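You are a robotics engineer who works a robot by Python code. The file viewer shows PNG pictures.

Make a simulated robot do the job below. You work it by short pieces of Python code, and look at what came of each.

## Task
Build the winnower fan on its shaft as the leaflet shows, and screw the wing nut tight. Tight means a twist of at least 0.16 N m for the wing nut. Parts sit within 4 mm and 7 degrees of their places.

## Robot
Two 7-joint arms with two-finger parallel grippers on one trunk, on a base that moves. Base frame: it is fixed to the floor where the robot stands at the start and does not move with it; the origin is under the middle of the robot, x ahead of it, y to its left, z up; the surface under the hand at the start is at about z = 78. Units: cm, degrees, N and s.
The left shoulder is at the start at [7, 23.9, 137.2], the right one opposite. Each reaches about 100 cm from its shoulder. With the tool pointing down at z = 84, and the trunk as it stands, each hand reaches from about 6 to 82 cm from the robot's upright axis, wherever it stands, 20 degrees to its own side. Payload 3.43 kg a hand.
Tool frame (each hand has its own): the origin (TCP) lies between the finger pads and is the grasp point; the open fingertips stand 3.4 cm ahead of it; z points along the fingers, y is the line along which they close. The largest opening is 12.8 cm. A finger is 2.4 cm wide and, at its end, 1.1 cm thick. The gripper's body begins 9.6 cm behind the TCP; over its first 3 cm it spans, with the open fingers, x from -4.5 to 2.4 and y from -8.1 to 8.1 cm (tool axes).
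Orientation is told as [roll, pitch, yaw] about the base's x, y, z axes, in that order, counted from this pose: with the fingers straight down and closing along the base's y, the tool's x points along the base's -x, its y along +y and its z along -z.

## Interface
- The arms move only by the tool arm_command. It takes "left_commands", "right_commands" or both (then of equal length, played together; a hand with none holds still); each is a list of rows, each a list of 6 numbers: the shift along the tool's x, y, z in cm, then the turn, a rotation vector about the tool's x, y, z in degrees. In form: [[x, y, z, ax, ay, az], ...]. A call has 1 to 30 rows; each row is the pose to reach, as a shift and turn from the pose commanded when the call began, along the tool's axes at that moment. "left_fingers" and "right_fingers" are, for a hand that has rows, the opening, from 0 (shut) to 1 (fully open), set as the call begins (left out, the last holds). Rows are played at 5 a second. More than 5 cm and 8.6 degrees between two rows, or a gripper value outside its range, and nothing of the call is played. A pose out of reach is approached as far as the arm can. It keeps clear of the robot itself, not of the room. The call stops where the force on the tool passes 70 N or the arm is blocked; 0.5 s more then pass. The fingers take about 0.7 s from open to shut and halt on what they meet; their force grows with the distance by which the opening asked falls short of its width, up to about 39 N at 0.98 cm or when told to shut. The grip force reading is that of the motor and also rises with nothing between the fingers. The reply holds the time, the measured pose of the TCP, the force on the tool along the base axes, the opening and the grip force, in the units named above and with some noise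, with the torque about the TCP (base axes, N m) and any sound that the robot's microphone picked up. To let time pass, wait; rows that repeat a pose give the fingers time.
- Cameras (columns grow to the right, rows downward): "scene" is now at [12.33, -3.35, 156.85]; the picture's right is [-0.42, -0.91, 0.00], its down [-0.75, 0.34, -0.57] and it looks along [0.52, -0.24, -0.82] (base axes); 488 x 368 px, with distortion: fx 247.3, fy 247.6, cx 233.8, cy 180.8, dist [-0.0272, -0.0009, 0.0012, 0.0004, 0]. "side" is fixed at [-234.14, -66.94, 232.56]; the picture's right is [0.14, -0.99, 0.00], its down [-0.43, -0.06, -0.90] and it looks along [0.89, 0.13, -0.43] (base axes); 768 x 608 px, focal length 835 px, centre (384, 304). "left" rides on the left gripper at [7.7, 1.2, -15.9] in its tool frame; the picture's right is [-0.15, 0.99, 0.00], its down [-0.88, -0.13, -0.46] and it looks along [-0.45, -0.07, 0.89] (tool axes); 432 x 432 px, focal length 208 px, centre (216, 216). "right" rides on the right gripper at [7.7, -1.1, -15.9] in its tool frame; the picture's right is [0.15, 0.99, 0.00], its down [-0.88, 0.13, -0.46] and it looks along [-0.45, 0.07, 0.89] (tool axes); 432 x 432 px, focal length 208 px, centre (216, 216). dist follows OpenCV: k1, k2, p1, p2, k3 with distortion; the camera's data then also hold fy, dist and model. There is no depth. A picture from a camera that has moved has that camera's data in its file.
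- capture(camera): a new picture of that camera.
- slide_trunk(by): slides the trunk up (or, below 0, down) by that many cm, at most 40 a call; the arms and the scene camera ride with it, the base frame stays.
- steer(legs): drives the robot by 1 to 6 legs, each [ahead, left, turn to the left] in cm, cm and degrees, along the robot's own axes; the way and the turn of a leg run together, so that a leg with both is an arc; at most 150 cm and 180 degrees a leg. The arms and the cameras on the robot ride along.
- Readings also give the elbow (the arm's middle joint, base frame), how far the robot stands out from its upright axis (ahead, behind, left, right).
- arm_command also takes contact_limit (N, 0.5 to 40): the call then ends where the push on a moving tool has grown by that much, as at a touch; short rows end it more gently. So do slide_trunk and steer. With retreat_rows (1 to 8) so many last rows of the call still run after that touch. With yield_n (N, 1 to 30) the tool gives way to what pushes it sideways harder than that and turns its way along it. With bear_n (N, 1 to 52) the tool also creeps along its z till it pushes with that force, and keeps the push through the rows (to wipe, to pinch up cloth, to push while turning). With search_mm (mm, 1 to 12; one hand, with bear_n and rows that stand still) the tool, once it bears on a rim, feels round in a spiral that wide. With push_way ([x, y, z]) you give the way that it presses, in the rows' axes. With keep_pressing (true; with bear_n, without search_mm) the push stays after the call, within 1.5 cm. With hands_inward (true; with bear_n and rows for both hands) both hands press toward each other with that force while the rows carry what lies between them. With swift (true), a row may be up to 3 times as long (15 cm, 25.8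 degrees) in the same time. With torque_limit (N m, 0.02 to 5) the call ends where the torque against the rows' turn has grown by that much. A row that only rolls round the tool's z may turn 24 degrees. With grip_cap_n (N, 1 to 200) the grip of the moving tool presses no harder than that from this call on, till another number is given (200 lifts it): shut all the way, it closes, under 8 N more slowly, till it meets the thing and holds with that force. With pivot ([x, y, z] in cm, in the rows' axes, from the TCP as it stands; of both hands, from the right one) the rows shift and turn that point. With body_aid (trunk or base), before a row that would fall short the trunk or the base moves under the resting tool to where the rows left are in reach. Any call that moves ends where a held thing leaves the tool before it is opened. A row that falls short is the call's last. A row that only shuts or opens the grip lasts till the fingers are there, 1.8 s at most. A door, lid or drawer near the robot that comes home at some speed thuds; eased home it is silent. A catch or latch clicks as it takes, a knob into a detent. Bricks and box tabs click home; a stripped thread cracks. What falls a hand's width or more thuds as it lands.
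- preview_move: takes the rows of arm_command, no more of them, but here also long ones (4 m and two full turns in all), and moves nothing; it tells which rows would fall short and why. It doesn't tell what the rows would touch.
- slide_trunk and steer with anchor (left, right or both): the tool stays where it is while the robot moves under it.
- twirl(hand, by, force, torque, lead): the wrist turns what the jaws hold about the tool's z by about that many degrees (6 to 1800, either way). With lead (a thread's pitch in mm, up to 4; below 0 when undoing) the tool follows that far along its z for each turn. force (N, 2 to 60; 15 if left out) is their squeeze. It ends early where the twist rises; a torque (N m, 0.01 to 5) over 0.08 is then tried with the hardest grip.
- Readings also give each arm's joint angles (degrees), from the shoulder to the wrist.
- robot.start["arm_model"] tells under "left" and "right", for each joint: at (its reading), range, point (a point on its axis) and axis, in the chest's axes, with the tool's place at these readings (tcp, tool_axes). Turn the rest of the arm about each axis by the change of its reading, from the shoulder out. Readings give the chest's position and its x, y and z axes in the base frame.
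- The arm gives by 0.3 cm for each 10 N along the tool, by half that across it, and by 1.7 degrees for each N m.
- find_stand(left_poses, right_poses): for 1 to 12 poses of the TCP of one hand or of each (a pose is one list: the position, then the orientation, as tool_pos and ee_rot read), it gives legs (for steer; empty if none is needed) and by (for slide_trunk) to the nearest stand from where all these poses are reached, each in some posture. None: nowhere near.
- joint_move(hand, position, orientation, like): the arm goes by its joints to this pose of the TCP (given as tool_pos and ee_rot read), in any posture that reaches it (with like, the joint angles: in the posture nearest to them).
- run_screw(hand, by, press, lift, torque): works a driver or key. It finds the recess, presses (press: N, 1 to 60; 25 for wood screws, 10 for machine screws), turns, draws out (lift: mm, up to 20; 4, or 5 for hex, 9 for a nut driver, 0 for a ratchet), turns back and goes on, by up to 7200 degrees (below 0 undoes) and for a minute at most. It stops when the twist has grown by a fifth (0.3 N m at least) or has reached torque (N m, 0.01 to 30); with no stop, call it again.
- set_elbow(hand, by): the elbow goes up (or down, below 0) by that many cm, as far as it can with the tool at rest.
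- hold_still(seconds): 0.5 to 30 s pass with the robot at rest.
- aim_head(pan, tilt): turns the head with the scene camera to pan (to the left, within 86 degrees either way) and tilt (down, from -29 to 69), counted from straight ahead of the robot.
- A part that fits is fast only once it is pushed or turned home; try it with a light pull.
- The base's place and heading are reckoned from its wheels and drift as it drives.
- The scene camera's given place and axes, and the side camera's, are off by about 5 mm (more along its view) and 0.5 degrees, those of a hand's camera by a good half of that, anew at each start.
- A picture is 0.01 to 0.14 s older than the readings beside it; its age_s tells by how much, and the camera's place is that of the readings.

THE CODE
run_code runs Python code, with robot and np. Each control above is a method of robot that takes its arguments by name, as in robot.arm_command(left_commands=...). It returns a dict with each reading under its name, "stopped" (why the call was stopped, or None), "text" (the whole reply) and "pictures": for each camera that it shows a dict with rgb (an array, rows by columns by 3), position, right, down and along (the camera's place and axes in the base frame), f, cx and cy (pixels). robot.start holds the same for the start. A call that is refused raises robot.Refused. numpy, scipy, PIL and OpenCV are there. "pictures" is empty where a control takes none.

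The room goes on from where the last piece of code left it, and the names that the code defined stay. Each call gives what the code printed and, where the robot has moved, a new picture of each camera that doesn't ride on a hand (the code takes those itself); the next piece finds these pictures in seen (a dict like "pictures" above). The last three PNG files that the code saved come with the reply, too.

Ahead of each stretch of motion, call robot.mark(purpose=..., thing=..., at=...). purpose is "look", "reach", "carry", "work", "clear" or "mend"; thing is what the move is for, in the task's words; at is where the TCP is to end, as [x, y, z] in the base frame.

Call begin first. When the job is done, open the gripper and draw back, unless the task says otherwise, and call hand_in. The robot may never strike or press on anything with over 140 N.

Request:
begin()

```text
The code runs in /workdir/runs/start0.
clock: 0.0
left_tool_pos: [61.63, -3.42, 107.9]
left_ee_rot: [0.0, 0.1, 0.1]
left_ft_force: [0.5, 0.3, -0.3]
left_wrist_torque: [0.0, 0.0, 0.01]
left_grip_width: 12.81
left_gripper_force: 0.0
left_joint angles: [78.7, 10.0, -81.7, 85.5, 78.2, -95.3, 74.3]
left_elbow: [49.08, 28.22, 129.4]
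right_tool_pos: [38.62, -43.92, 112.56]
right_ee_rot: [0.0, 0.1, 0.1]
right_ft_force: [0.2, 0.4, 0.2]
right_wrist_torque: [0.03, 0.0, 0.02]
right_grip_width: 12.8
right_gripper_force: 0.1
right_joint angles: [-22.2, 135.1, -12.1, 133.8, 102.1, -34.9, 42.0]
right_elbow: [21.13, -54.78, 163.67]
trunk travel left (down, up): [-85.2, 8.8]
robot x, y, heading: [0.12, -0.17, 0.1]
stands out: [66.5, 29.9, 35.0, 63.5]
chest position: [0.43, -0.24, 137.19]
chest axes: [[1.0, 0.0, -0.0038], [0.0, 1.0, 0.0016], [0.0038, -0.0016, 1.0]]
head pan, tilt: [-24.7, 55.0]
at 0 s; pictures: scene, side
```

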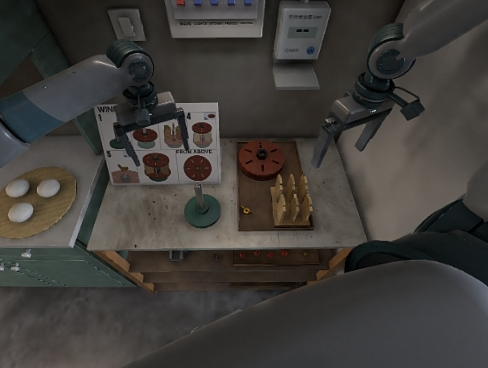

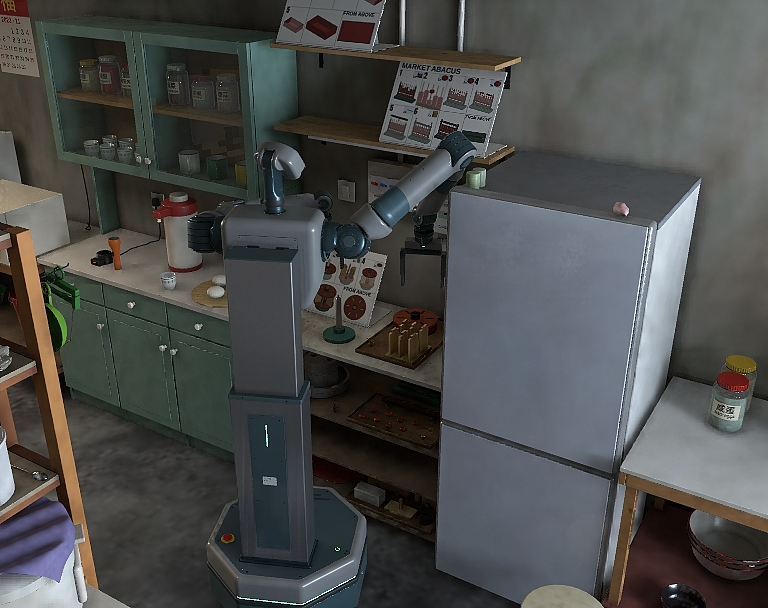

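```python
from PIL import Image
import cv2, json
def save(p,name,scale=2,crop=None):
    im=p['rgb'] if isinstance(p,dict) else p
    if crop: im=im[crop[1]:crop[3],crop[0]:crop[2]]
    im=cv2.resize(np.ascontiguousarray(im),None,fx=scale,fy=scale,interpolation=cv2.INTER_CUBIC)
    Image.fromarray(im).save(name)
print(robot.start.keys())
print({k:(v if k!='rgb' else v.shape) for k,v in robot.start['pictures']['scene'].items()})
L0=robot.capture(camera='left'); R0=robot.capture(camera='right')
print(L0.keys())
l0=L0['pictures']['left']; r0=R0['pictures']['right']
s0=robot.start['pictures']['scene']; d0=robot.start['pictures']['side']
save(l0,'l0.png',2.5); save(r0,'r0.png',2.5); save(s0,'s0.png',5,(85,90,345,260))
for p in (l0,r0): print({k:(v if k!='rgb' else v.shape) for k,v in p.items()})
print(robot.start['arm_model'])
```

```text
dict_keys(['stopped', 'text', 'clock', 'left_tool_pos', 'left_ee_rot', 'left_ft_force', 'left_wrist_torque', 'left_grip_width', 'left_gripper_force', 'left_joint angles', 'left_elbow', 'right_tool_pos', 'right_ee_rot', 'right_ft_force', 'right_wrist_torque', 'right_grip_width', 'right_gripper_force', 'right_joint angles', 'right_elbow', 'trunk travel left (down, up)', 'robot x, y, heading', 'stands out', 'chest position', 'chest axes', 'head pan, tilt', 'pictures', 'arm_model'])
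{'position': array([ 12.33,  -3.35, 156.85]), 'right': array([-4.177e-01, -9.086e-01,  1.000e-04]), 'down': array([-0.7465,  0.3431, -0.57  ]), 'along': array([ 0.5179, -0.2382, -0.8216]), 'f': 247.3, 'cx': 233.8, 'cy': 180.8, 'fy': 247.6, 'dist': array([-0.0272, -0.0009,  0.0012,  0.0004,  0.    ]), 'model': 'radial', 'age_s': 0.043, 'rgb': (368, 488, 3)}
dict_keys(['stopped', 'text', 'taken', 'pictures'])
{'position': array([ 54.05,  -2.42, 123.74]), 'right': array([0.1473, 0.9891, 0.0011]), 'down': array([ 0.881 , -0.1318,  0.4543]), 'along': array([ 0.4495, -0.0659, -0.8908]), 'f': 208.1, 'cx': 216.0, 'cy': 216.0, 'age_s': 0.02, 'rgb': (432, 432, 3)}
{'position': array([ 31.01, -45.21, 128.5 ]), 'right': array([-0.1455,  0.9893,  0.0016]), 'down': array([0.8815, 0.129 , 0.4543]), 'along': array([ 0.4492,  0.0675, -0.8909]), 'f': 208.1, 'cx': 216.0, 'cy': 216.0, 'age_s': 0.026, 'rgb': (432, 432, 3)}
{'left': {'at': [78.67, 9.96, -81.66, 85.54, 78.2, -95.28, 74.26], 'range': [[-66.0, 170.0], [-23.0, 147.0], [-147.0, 147.0], [2.0, 144.0], [-164.0, 164.0], [-115.0, 115.0], [-172.0, 172.0]], 'point': [[6.48, 16.55, 0.03], [6.48, 24.17, 0.02], [18.9, 26.38, -2.42], [48.52, 28.38, -7.76], [54.53, 18.87, -7.38], [60.72, -3.05, -5.19], [60.76, -3.07, -10.69]], 'axis': [[0.0, -1.0, 0.0016], [0.1928, 0.0016, 0.9812], [-0.9664, -0.1727, 0.1902], [-0.1662, -0.1444, -0.9755], [-0.2704, 0.958, -0.0957], [-0.9622, -0.2722, -0.0055], [-0.0063, 0.002, 1.0]], 'slides': [False, False, False, False, False, False, False], 'tcp': [60.87, -3.1, -28.79], 'tool_axes': [[-1.0, -0.0009, -0.0063], [-0.0009, 1.0, -0.002], [0.0063, -0.002, -1.0]]}, 'right': {'at': [-22.19, 135.07, -12.1, 133.83, 102.09, -34.89, 41.96], 'range': [[-66.0, 170.0], [-23.0, 147.0], [-147.0, 147.0], [2.0, 144.0], [-164.0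, 164.0], [-115.0, 115.0], [-172.0, 172.0]], 'point': [[6.48, -16.11, 0.09], [6.48, -23.72, 0.1], [9.89, -32.79, 8.55], [20.61, -54.42, 26.63], [27.8, -52.32, 18.23], [37.65, -43.6, -0.5], [37.69, -43.61, -6.0]], 'axis': [[0.0, -1.0, 0.0016], [-0.9273, 0.0006, 0.3742], [0.2649, -0.7052, 0.6576], [0.4528, 0.6931, 0.5609], [0.4306, 0.3808, -0.8183], [0.6686, -0.7436, 0.0058], [0.0064, -0.002, -1.0]], 'slides': [False, False, False, False, False, False, False], 'tcp': [37.8, -43.65, -24.1], 'tool_axes': [[-1.0, 0.0001, -0.0064], [0.0001, 1.0, -0.002], [0.0064, -0.002, -1.0]]}}
at 0 s; pictures: l0.png, r0.png, s0.png
```

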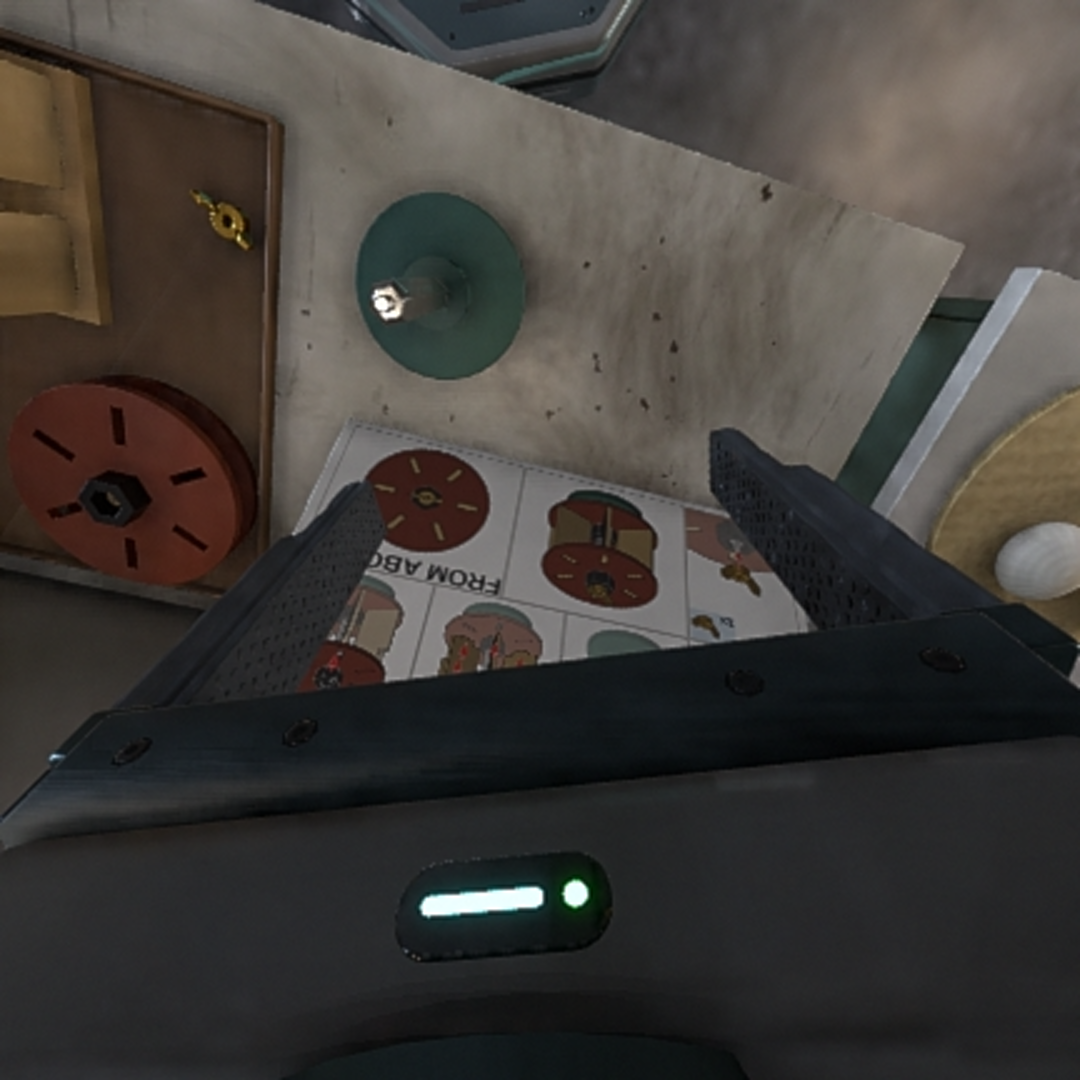

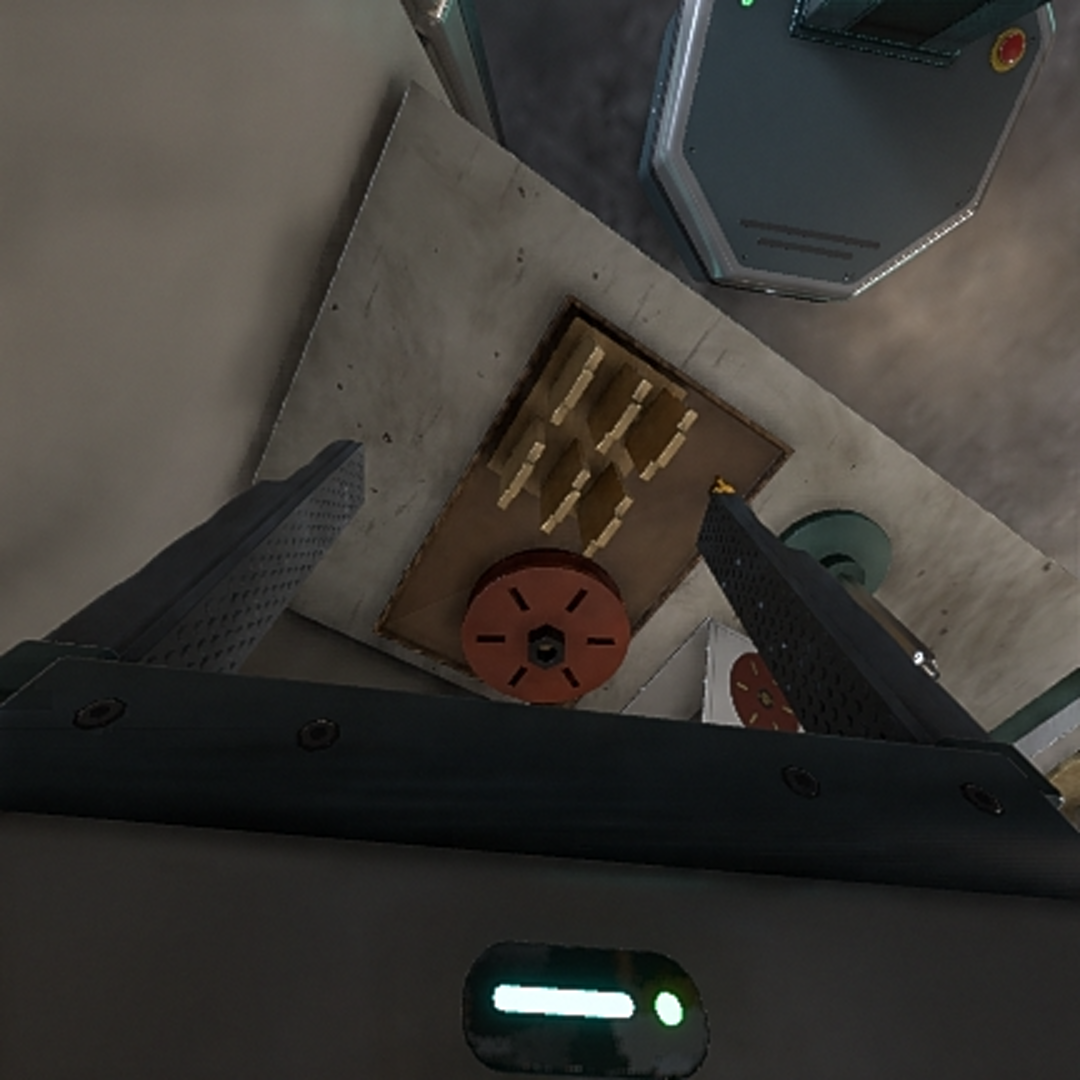

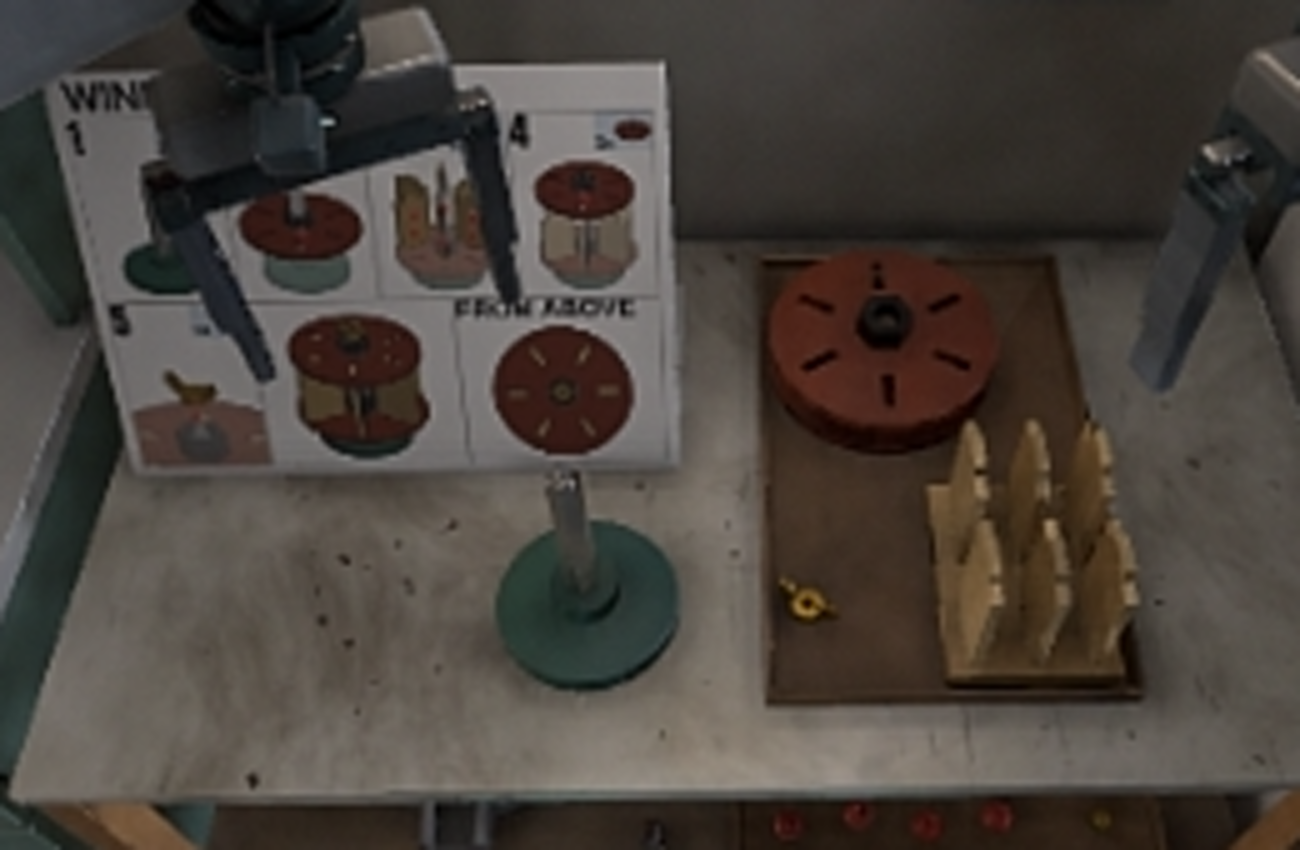

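```python
def cap(cam,n=6):
    ps=[robot.capture(camera=cam)['pictures'][cam] for i in range(n)]
    p=dict(ps[-1]); p['rgb']=np.clip(np.mean([q['rgb'].astype(float) for q in ps],0),0,255).astype(np.uint8)
    for k in ('position','right','down','along'): p[k]=np.mean([q[k] for q in ps],0)
    return p
def enh(im,g=0.7):
    im=im.astype(float)/255
    im=im/np.percentile(im,99.5)
    return (np.clip(im,0,1)**g*255).astype(np.uint8)
d0=cap('side'); l0=cap('left'); r0=cap('right'); s0=cap('scene')
save(enh(d0['rgb'][240:380,295:455]),'a.png',7)
save(enh(np.rot90(l0['rgb'][150:290,100:330],2)),'b.png',6)
save(enh(r0['rgb'][110:300,140:380]),'c.png',5.5)
print(robot.capture(camera='left')['text'])
```

```text
taken
at 0 s; pictures: a.png, b.png, c.png
```

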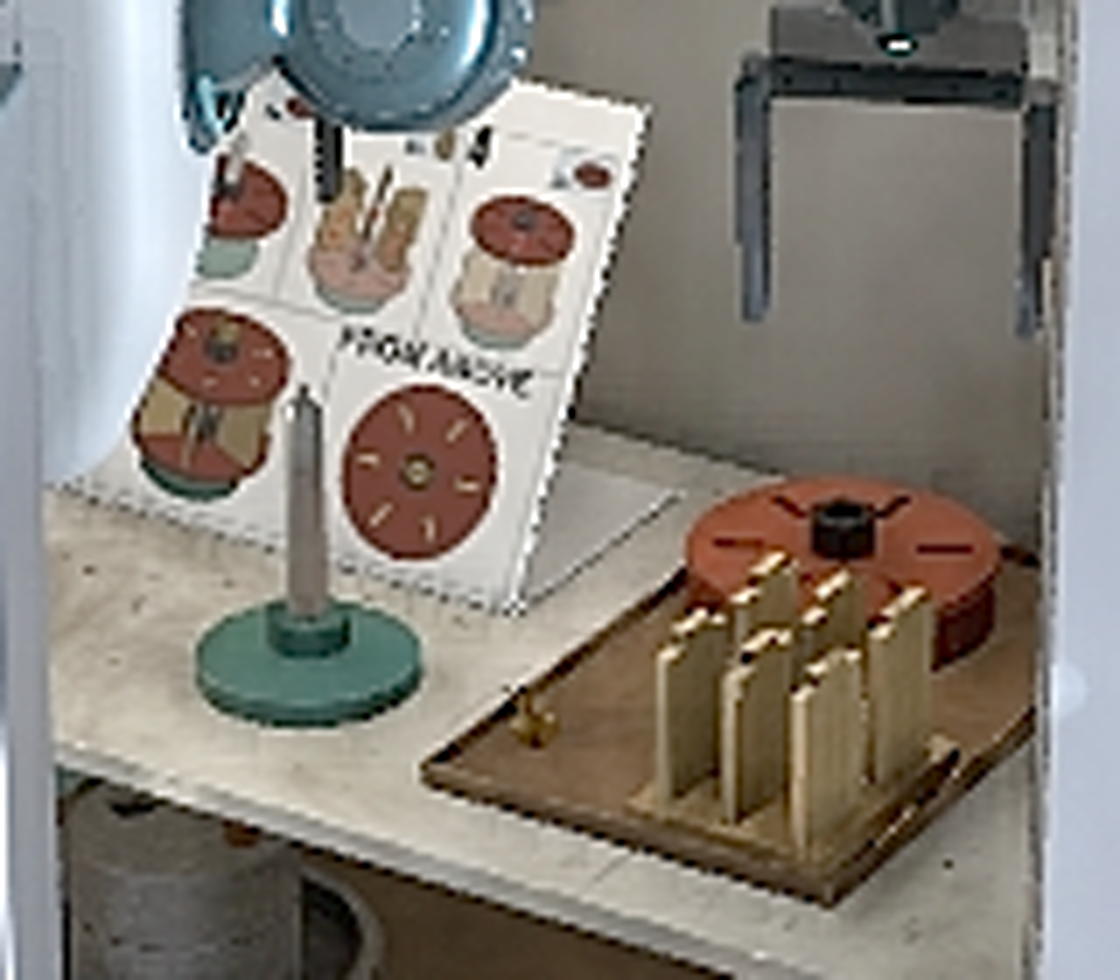

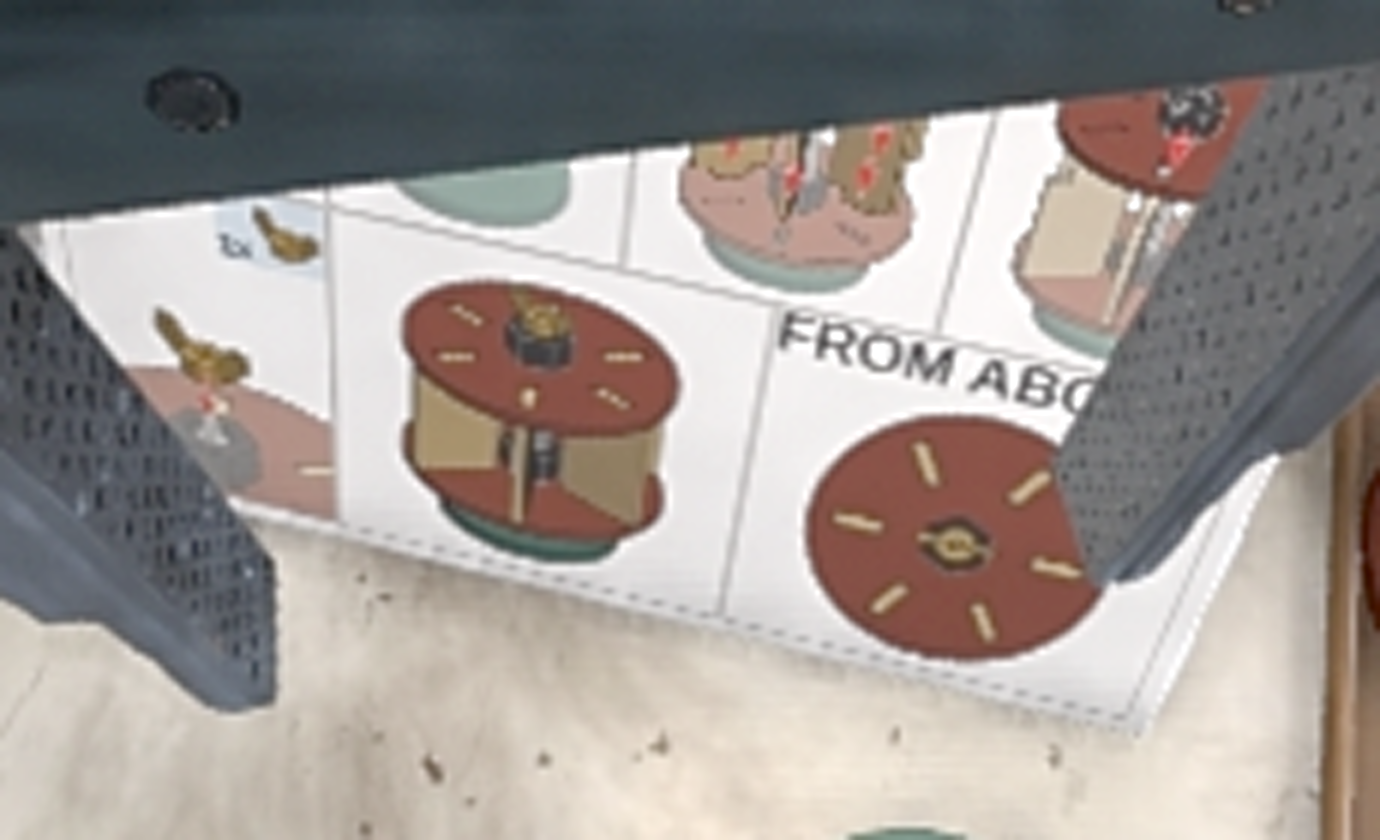

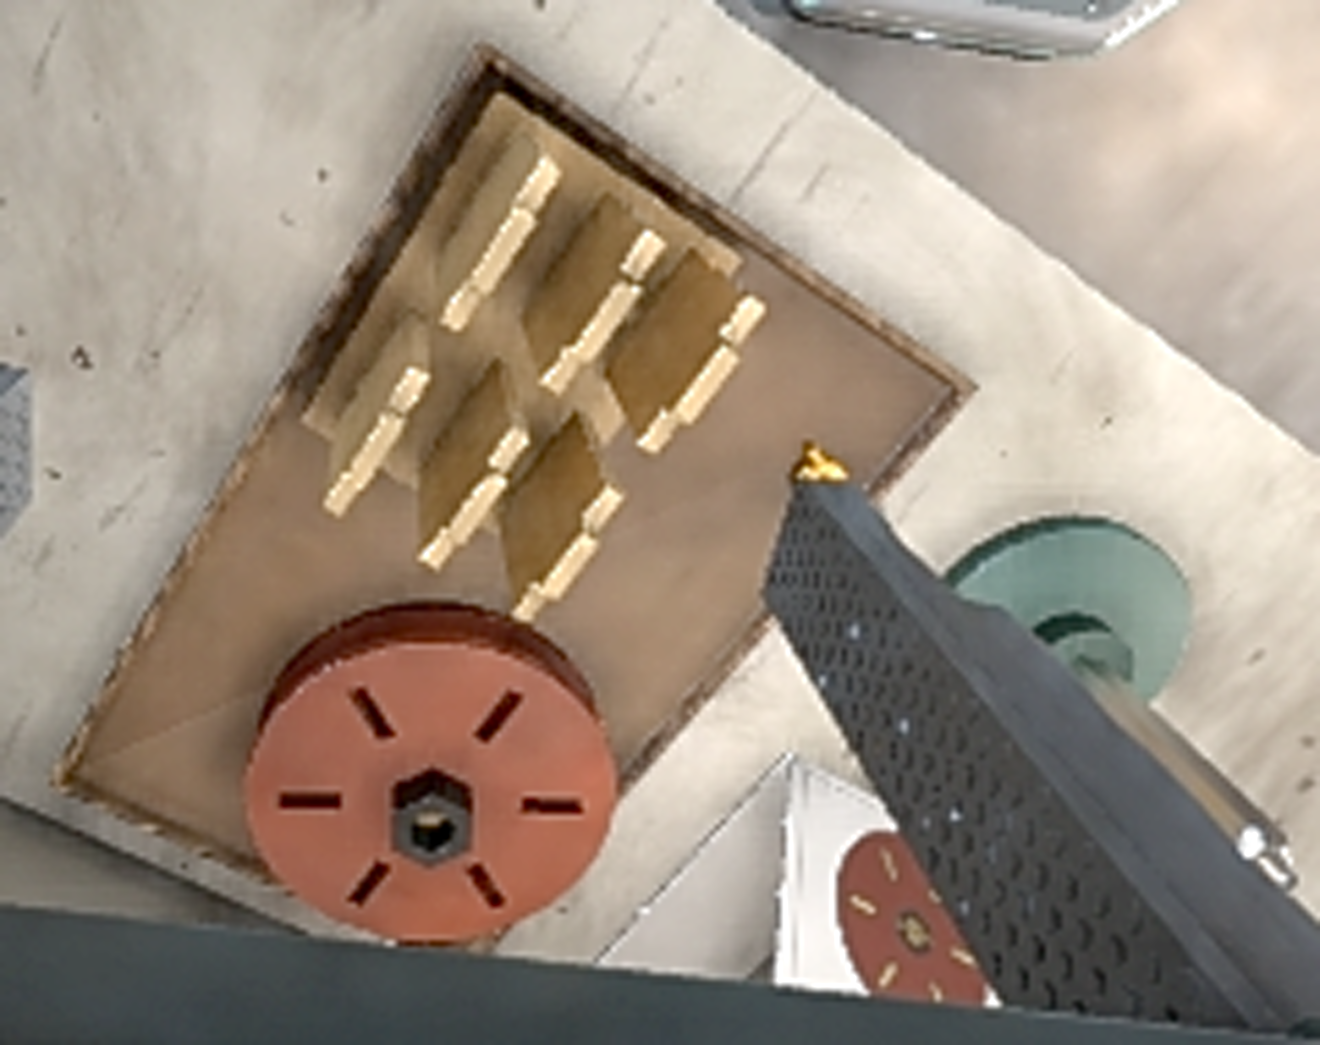

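```python
from scipy.spatial.transform import Rotation as Rot
from scipy.optimize import least_squares
def camR(p):
    M=np.array([p['right'],p['down'],p['along']],float)
    U,S,Vt=np.linalg.svd(M); return U@Vt
def proj(p,X):
    X=np.atleast_2d(np.array(X,float)); c=(X-p['position'])@camR(p).T
    x=c[:,0]/c[:,2]; y=c[:,1]/c[:,2]
    if 'dist' in p:
        k1,k2,p1,p2,k3=p['dist']; r2=x*x+y*y; d=1+k1*r2+k2*r2*r2+k3*r2**3
        x,y=x*d+2*p1*x*y+p2*(r2+2*x*x), y*d+p1*(r2+2*y*y)+2*p2*x*y
    return np.stack([p['f']*x+p['cx'],p.get('fy',p['f'])*y+p['cy']],1)
def ray(p,uv):
    u,v=uv; x=(u-p['cx'])/p['f']; y=(v-p['cy'])/p.get('fy',p['f'])
    if 'dist' in p:
        q=cv2.undistortPoints(np.array([[[x,y]]],float),np.eye(3),np.array(p['dist'],float))[0,0]; x,y=q
    d=camR(p).T@np.array([x,y,1.]); return d/np.linalg.norm(d)
def onz(p,uv,z):
    d=ray(p,uv); return p['position']+d*(z-p['position'][2])/d[2]
def tri(obs):
    A=np.zeros((3,3)); b=np.zeros(3)
    for p,uv in obs:
        d=ray(p,uv); M=np.eye(3)-np.outer(d,d); A+=M; b+=M@p['position']
    X=np.linalg.solve(A,b)
    return X,[np.round(proj(p,X)[0]-uv,1) for p,uv in obs]
def zoom(p,crop,scale,name=None,g=0.7,lines=None,pts=None,grid=10):
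    x0,y0,x1,y1=[int(c) for c in crop]
    x0=max(x0,0);y0=max(y0,0)
    im=enh(p['rgb'][y0:y1,x0:x1],g)
    im=cv2.resize(np.ascontiguousarray(im),None,fx=scale,fy=scale,interpolation=cv2.INTER_CUBIC)
    f=lambda uv:(int(round(((uv[0]-x0+0.5)*scale-0.5)*16)),int(round(((uv[1]-y0+0.5)*scale-0.5)*16)))
    if grid:
        for u in range((x0//grid+1)*grid,x1,grid):
            a=f((u,y0))[0]//16; cv2.line(im,(a,0),(a,8),(255,255,0),1); cv2.putText(im,str(u),(a-12,20),0,0.4,(255,255,0),1)
        for v in range((y0//grid+1)*grid,y1,grid):
            a=f((x0,v))[1]//16; cv2.line(im,(0,a),(8,a),(255,255,0),1); cv2.putText(im,str(v),(10,a+4),0,0.4,(255,255,0),1)
    for L in (lines or []):
        uv=proj(p,L)
        for a,b in zip(uv[:-1],uv[1:]): cv2.line(im,f(a),f(b),(0,255,255),1,cv2.LINE_AA,4)
    for P in (pts if pts is not None else []):
        cv2.circle(im,f(proj(p,P)[0]),3*16,(255,0,255),1,cv2.LINE_AA,4)
    if name: Image.fromarray(im).save(name)
    return im
zoom(l0,(0,50,220,240),6,'a.png')
zoom(s0,(175,130,325,240),9,'b.png')
zoom(r0,(175,130,385,290),6.5,'c.png')
```

```text
at 0 s; pictures: a.png, b.png, c.png
```

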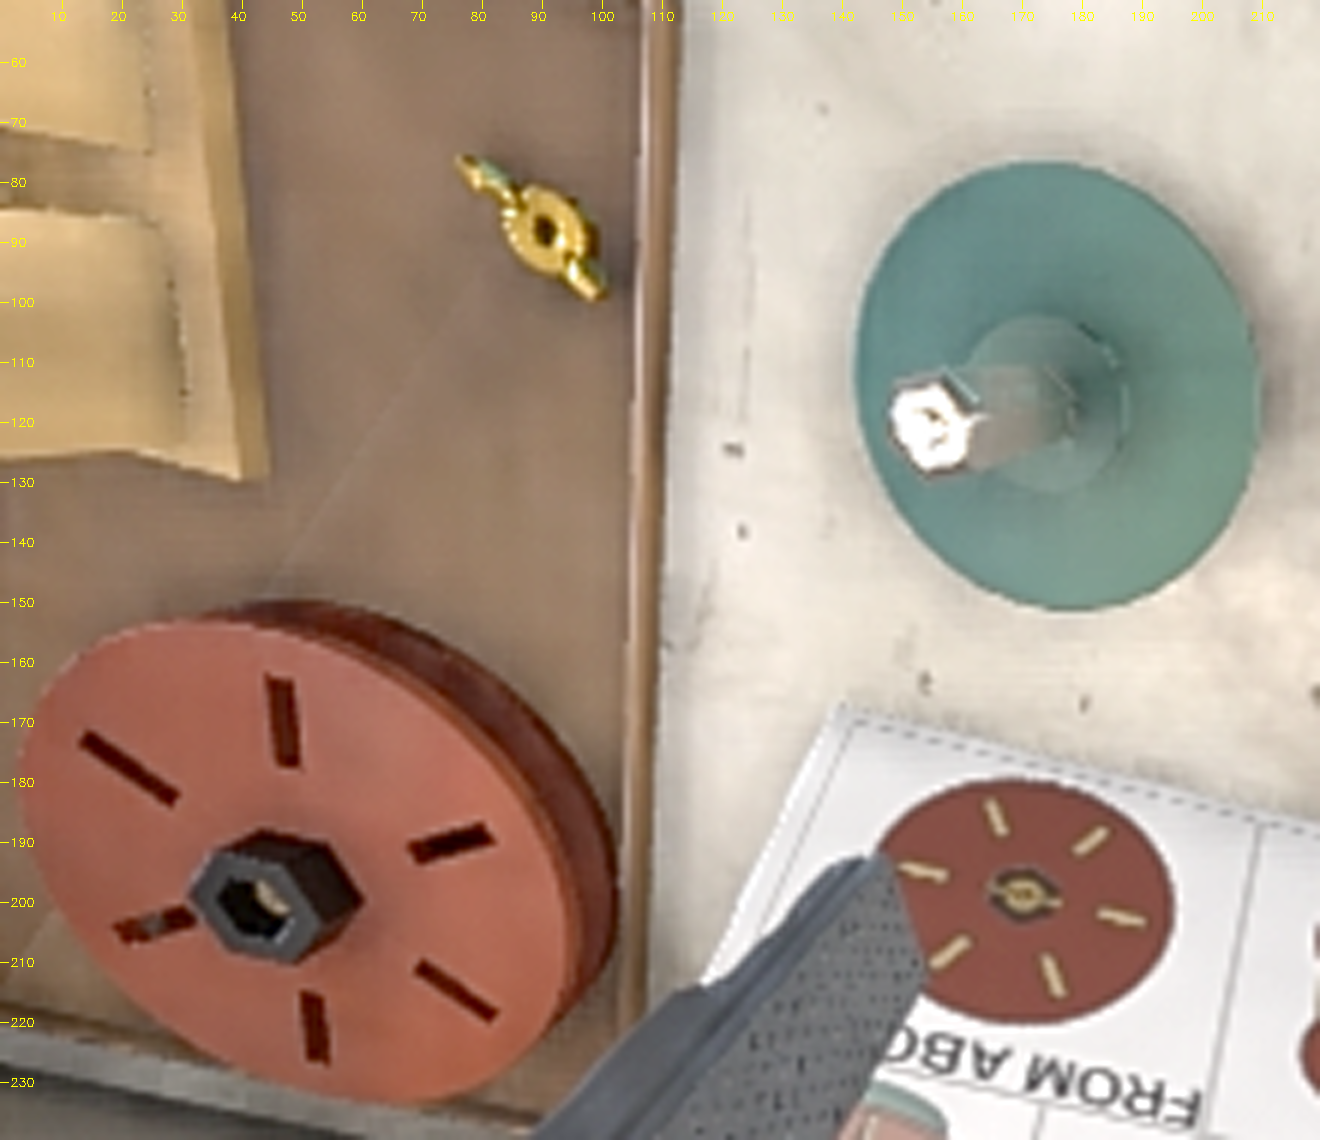

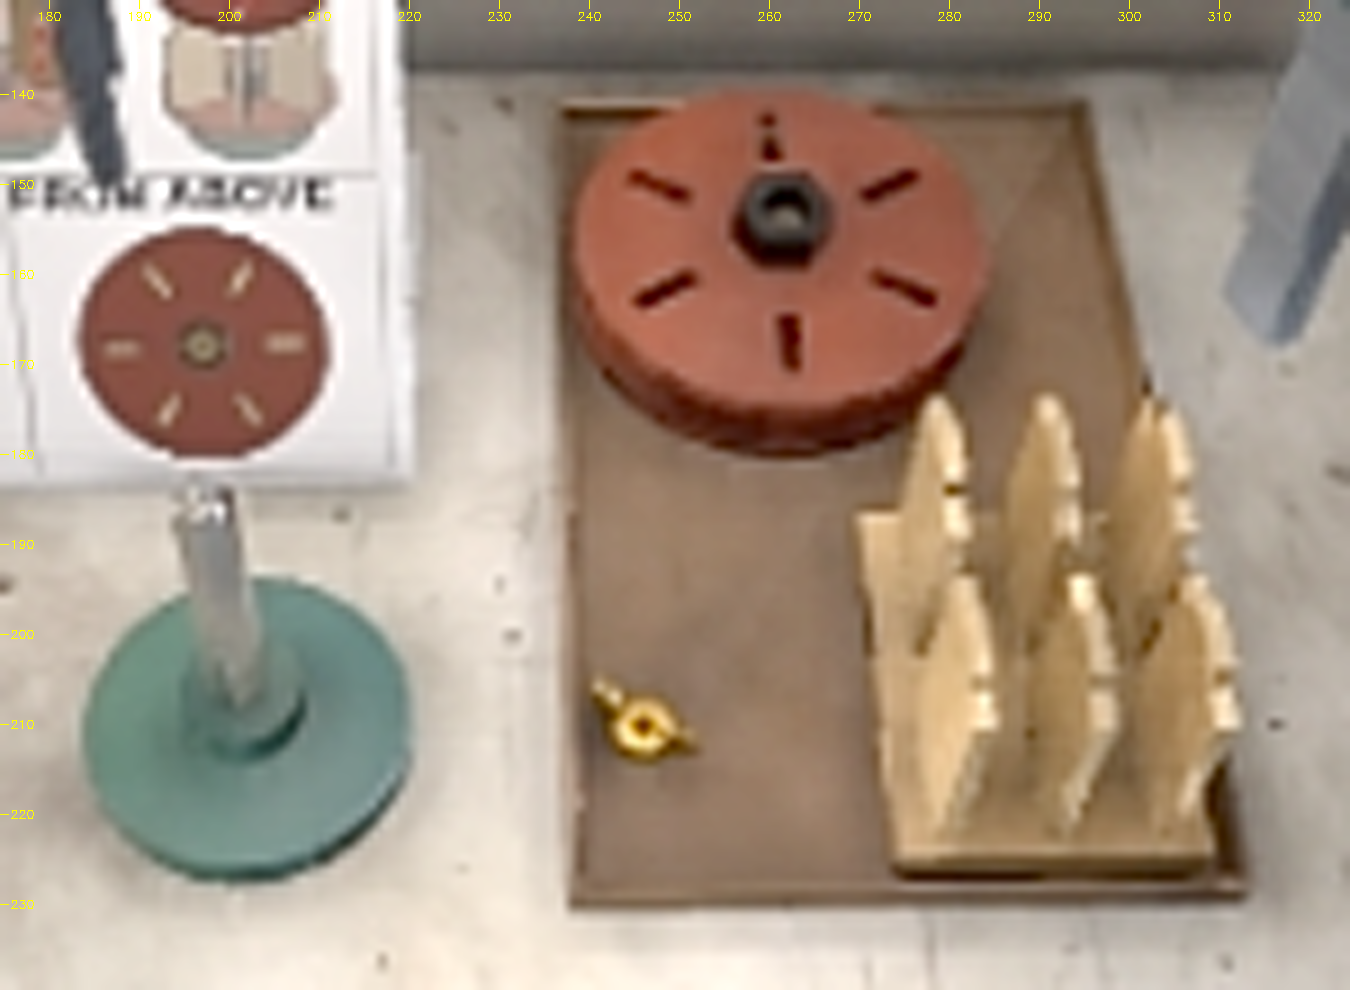

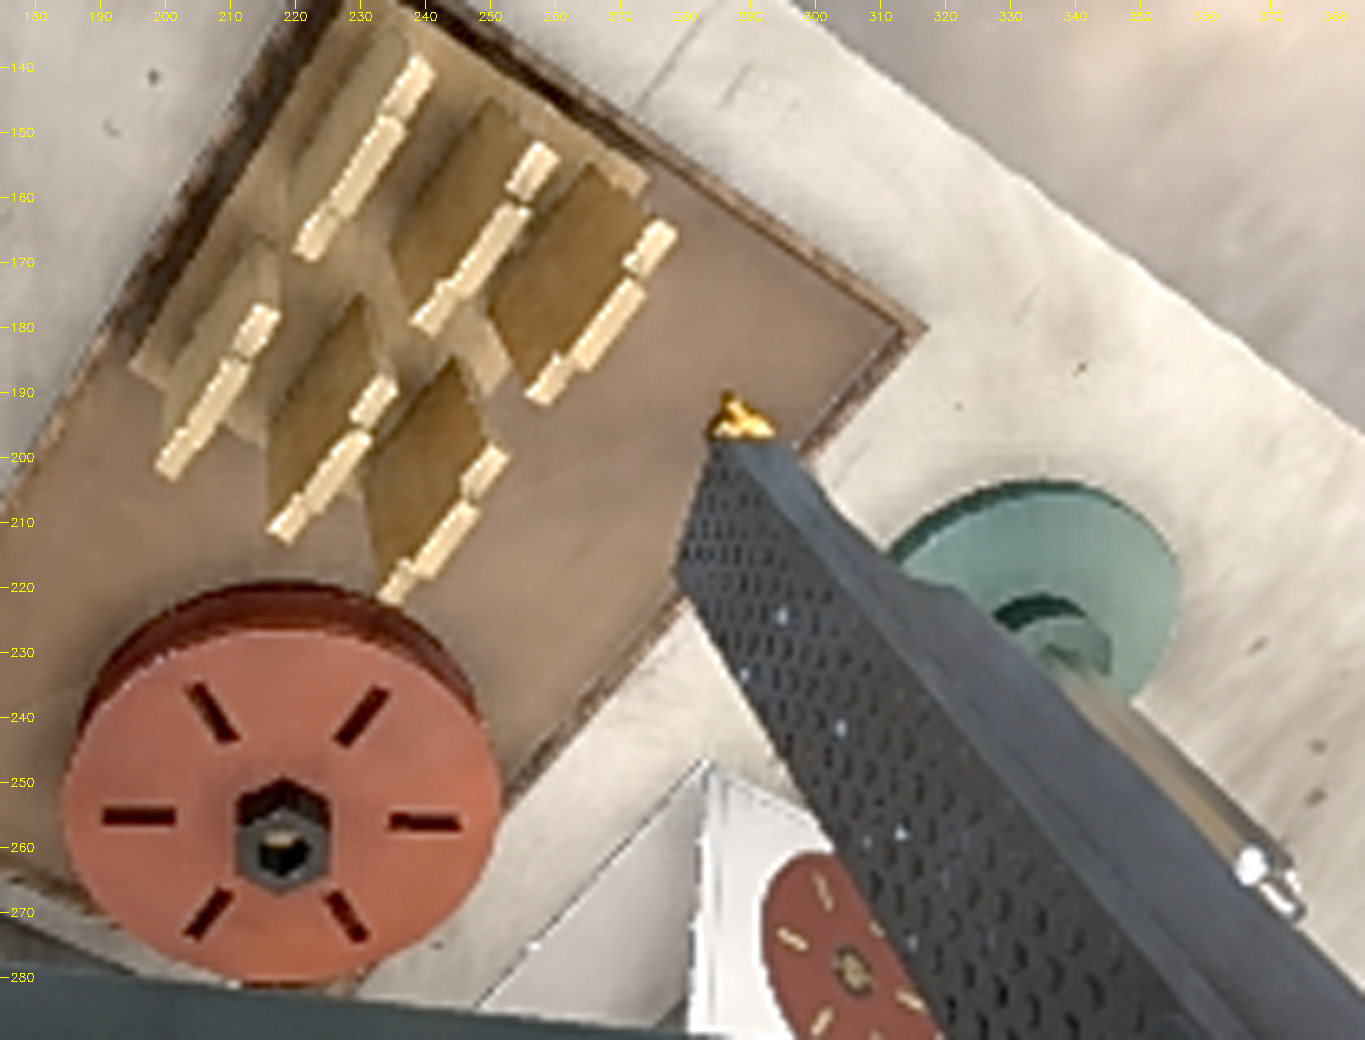

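```python
np.set_printoptions(precision=2,suppress=True,linewidth=150)
def Z(x,y,x0,y0,s): return np.array([(x+0.5)/s-0.5+x0,(y+0.5)/s-0.5+y0])
zl=lambda x,y:Z(x,y,0,50,6); zs=lambda x,y:Z(x,y,175,130,9); zr=lambda x,y:Z(x,y,175,130,6.5); zd=lambda x,y:Z(x,y,295,240,7)
F={'A':(zl(283,722),zs(790,342),zr(362,717)),'B':(zl(130,768),zs(904,289),zr(213,713)),'C':(zl(155,924),zs(890,185),zr(139,817)),
'D':(zl(315,1028),zs(770,137),zr(208,914)),'E':(zl(456,990),zs(660,185),zr(347,917)),'F':(zl(452,843),zs(666,289),zr(425,822)),
'hub':(zl(254,907),zs(783,212),zr(283,852))}
for k,(a,b,c) in F.items():
    print(k,tri([(l0,a),(s0,b),(r0,c)]),tri([(l0,a),(r0,c)]))
print('hub side',tri([(l0,F['hub'][0]),(r0,F['hub'][2]),(d0,zd(843,511))]))
print('shaft tip',tri([(l0,zl(922,428)),(s0,zs(203,492)),(r0,zr(1292,908)),(d0,zd(302,386))]))
print('collar',tri([(l0,zl(1045,403)),(s0,zs(242,692)),(d0,zd(308,617))]))
print('nut',tri([(l0,zl(545,229)),(s0,zs(644,724)),(d0,zd(536,724))]))
print('nut wing',tri([(l0,zl(463,163)),(s0,zs(692,743)),(r0,zr(729,396))]),tri([(l0,zl(598,293)),(s0,zs(600,688))]))
print('traycorner',tri([(s0,zs(572,897)),(r0,zr(925,327)),(d0,zd(422,768)),(l0,np.array([113.,47.]))]))
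tabs={'n3':(zr(372,158),zs(1215,645)),'n2':(zr(490,245),zs(1096,645)),'n1':(zr(608,324),zs(978,645)),'f3':(zr(219,397),zs(1178,452)),'f2':(zr(338,470),zs(1066,452)),'f1':(zr(448,541),zs(953,452))}
for k,(a,b) in tabs.items(): print(k,tri([(r0,a),(s0,b)]))
```

```text
A (array([ 59.81, -37.01,  83.22]), [array([-0.4,  1.5]), array([-0. , -0.1]), array([ 0.6, -1.2])]) (array([ 59.82, -37.  ,  83.24]), [array([-0.5,  1.6]), array([ 0.6, -1.1])])
B (array([ 60.48, -42.9 ,  83.11]), [array([-0.3,  1.2]), array([-0. , -0.4]), array([ 0.6, -1.4])]) (array([ 60.52, -42.9 ,  83.19]), [array([-0.5,  1.5]), array([ 0.6, -1.1])])
C (array([ 65.89, -45.29,  83.15]), [array([-0.6,  1.3]), array([-0.1, -0.4]), array([ 0.6, -1.6])]) (array([ 65.94, -45.27,  83.24]), [array([-0.7,  1.7]), array([ 0.7, -1.3])])
D (array([ 70.66, -41.82,  83.12]), [array([-0.6,  1.3]), array([-0.2, -0.4]), array([ 0.6, -1.6])]) (array([ 70.72, -41.8 ,  83.2 ]), [array([-0.7,  1.6]), array([ 0.6, -1.3])])
E (array([ 69.93, -35.89,  83.26]), [array([-0.8,  1.4]), array([-0.2, -0.1]), array([ 0.5, -1.4])]) (array([ 69.97, -35.85,  83.28]), [array([-0.6,  1.6]), array([ 0.6, -1.2])])
F (array([ 64.59, -33.52,  83.15]), [array([-0.7,  1.4]), array([-0.2, -0.1]), array([ 0.5, -1.2])]) (array([ 64.61, -33.49,  83.16]), [array([-0.5,  1.5]), array([ 0.6, -1.1])])
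hub (array([ 65.15, -39.37,  85.19]), [array([-0.,  1.]), array([ 0. , -0.8]), array([ 0.7, -1.8])]) (array([ 65.22, -39.39,  85.36]), [array([-0.6,  1.7]), array([ 0.6, -1.2])])
hub side (array([ 64.81, -38.23,  85.55]), [array([ 3.1, -0.7]), array([ 5.3, -1.5]), array([ 4.3, -1.5])])
shaft tip (array([54.04, -9.45, 96.19]), [array([ 4.5, -1.5]), array([-3.6,  1.2]), array([ 2.8, -2. ]), array([ 5.3, -0.8])])
collar (array([53.79, -9.33, 82.19]), [array([ 3.7, -2.1]), array([-2.5,  2.4]), array([ 4.7, -1.4])])
nut (array([ 47.03, -23.2 ,  80.3 ]), [array([ 3.6, -2.4]), array([-2.1,  2.4]), array([ 4.4, -2.1])])
nut wing (array([ 45.68, -25.49,  80.79]), [array([0. , 1.4]), array([0.3, 0.3]), array([ 0.7, -0.1])]) (array([ 49.24, -23.  ,  81.01]), [array([-1.2,  0.6]), array([-0.4,  0.5])])
traycorner (array([ 42.24, -17.87,  79.19]), [array([-2.2,  2.3]), array([ 2.9, -0.6]), array([ 5. , -0.9]), array([2.6, 0.8])])
n3 (array([ 37.7 , -41.24,  89.53]), [array([0. , 0.3]), array([0.1, 0.1])])
n2 (array([ 39.54, -37.45,  89.52]), [array([-0. , -0.2]), array([-0.1, -0.1])])
n1 (array([ 41.2 , -33.57,  89.81]), [array([-0. , -0.5]), array([-0.2, -0.2])])
f3 (array([ 45.17, -44.61,  89.72]), [array([-0. , -0.4]), array([-0.1, -0.2])])
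f2 (array([ 46.82, -40.68,  90.01]), [array([ 0. , -0.7]), array([-0.2, -0.3])])
f1 (array([ 48.58, -36.86,  90.13]), [array([ 0., -1.]), array([-0.3, -0.6])])
at 0 s; pictures: none, as the robot has not moved
```

```python
zoom(s0,(150,0,400,160),5.5,'a.png')
zoom(d0,(330,100,520,380),4,'b.png',grid=20)
for uv in [(222,137.3),(315,137),(88,250),(365,246),(220,183),(111,184)]: print(uv,onz(s0,uv,78))
```

```text
(222, 137.3) [ 85.49 -31.24  78.  ]
(315, 137) [ 68.49 -68.89  78.  ]
(88, 250) [56.98 28.82 78.  ]
(365, 246) [ 20.14 -54.69  78.  ]
(220, 183) [ 63.32 -20.94  78.  ]
(111, 184) [80.57 17.65 78.  ]
at 0 s; pictures: a.png, b.png
```

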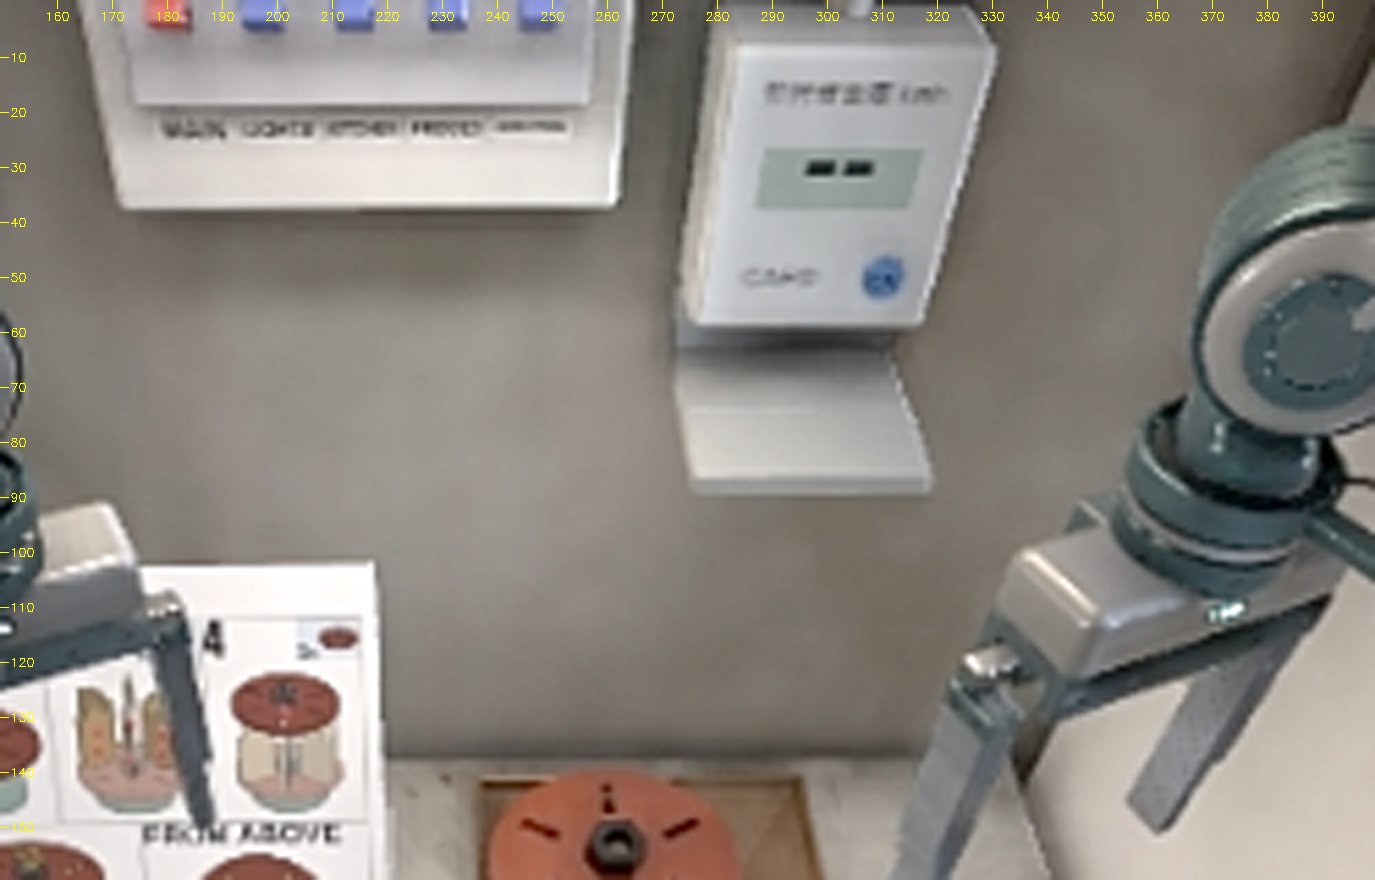

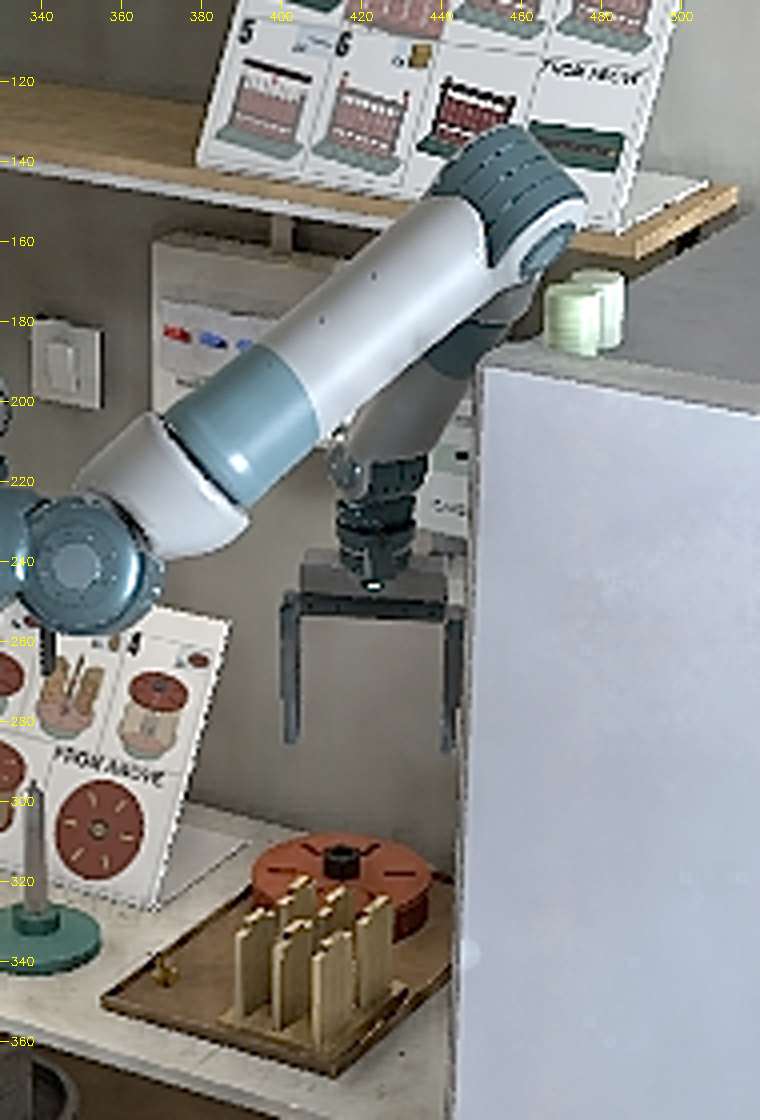

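```python
th=np.radians(-24.2); U=np.array([np.cos(th),np.sin(th),0]); V=np.array([-np.sin(th),np.cos(th),0])
def B(X): return np.array([X@U,X@V,X[2]])
def onu(p,uv,u):
    d=ray(p,uv); return p['position']+d*(u-p['position']@U)/(d@U)
for w in (90.8,92):
    a=onu(s0,Z(675,348,150,0,5.5),w); b=onu(s0,Z(893,348,150,0,5.5),w)
    print('ledge back',B(a),B(b),'front',B(onz(s0,Z(695,478,150,0,5.5),a[2])),B(onz(s0,Z(932,478,150,0,5.5),a[2])))
    print('breaker',B(onu(s0,Z(120,208,150,0,5.5),w-1.5)),B(onu(s0,Z(618,208,150,0,5.5),w-1.5)))
    print('meter',B(onu(s0,Z(700,325,150,0,5.5),w-4)),B(onu(s0,Z(995,45,150,0,5.5),w-4)))
print('leaflet top right',B(tri([(s0,Z(375,563,150,0,5.5)),(d0,Z(229,623,330,100,4))])[0]))
print('leaflet bottom',B(onz(s0,(220,183),78)),B(onz(s0,(111,184),78)))
print('disc',B(np.array([65.2,-39.4,83.2])),'shaft',B(np.array([54,-9.4,96])),'table',B(onz(s0,(88,250),78)),B(onz(s0,(365,246),78)))
print('tcp',B(np.array(robot.start['right_tool_pos'])),B(np.array(robot.start['right_elbow'])))
for u in (62,66,70,74): print('shelf',B(onu(d0,Z(633,257,330,100,4),u)))
```

```text
ledge back [ 90.8  -11.41 112.41] [ 90.8  -24.58 112.44] front [ 77.72 -11.19 112.41] [ 77.73 -24.19 112.41]
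breaker [ 89.3   19.94 121.45] [ 89.3   -7.05 121.27]
meter [ 86.8  -11.96 116.04] [ 86.8  -24.29 130.18]
ledge back [ 92.   -11.61 111.72] [ 92.   -24.99 111.75] front [ 78.71 -11.39 111.72] [ 78.73 -24.59 111.72]
breaker [ 90.5   20.22 120.89] [ 90.5   -7.19 120.71]
meter [ 88.   -12.19 115.38] [ 88.   -24.71 129.75]
leaflet top right [ 75.9    6.88 106.89]
leaflet bottom [66.34  6.85 78.  ] [66.26 49.12 78.  ]
disc [75.62 -9.21 83.2 ] shaft [53.11 13.56 96.  ] table [40.16 49.65 78.  ] [ 40.79 -41.62  78.  ]
tcp [ 53.23 -24.23 112.56] [ 41.73 -41.3  163.67]
shelf [ 62.   -40.78 154.13]
shelf [ 66.   -38.9  152.87]
shelf [ 70.   -37.03 151.6 ]
shelf [ 74.   -35.16 150.34]
at 0 s; pictures: none, as the robot has not moved
```

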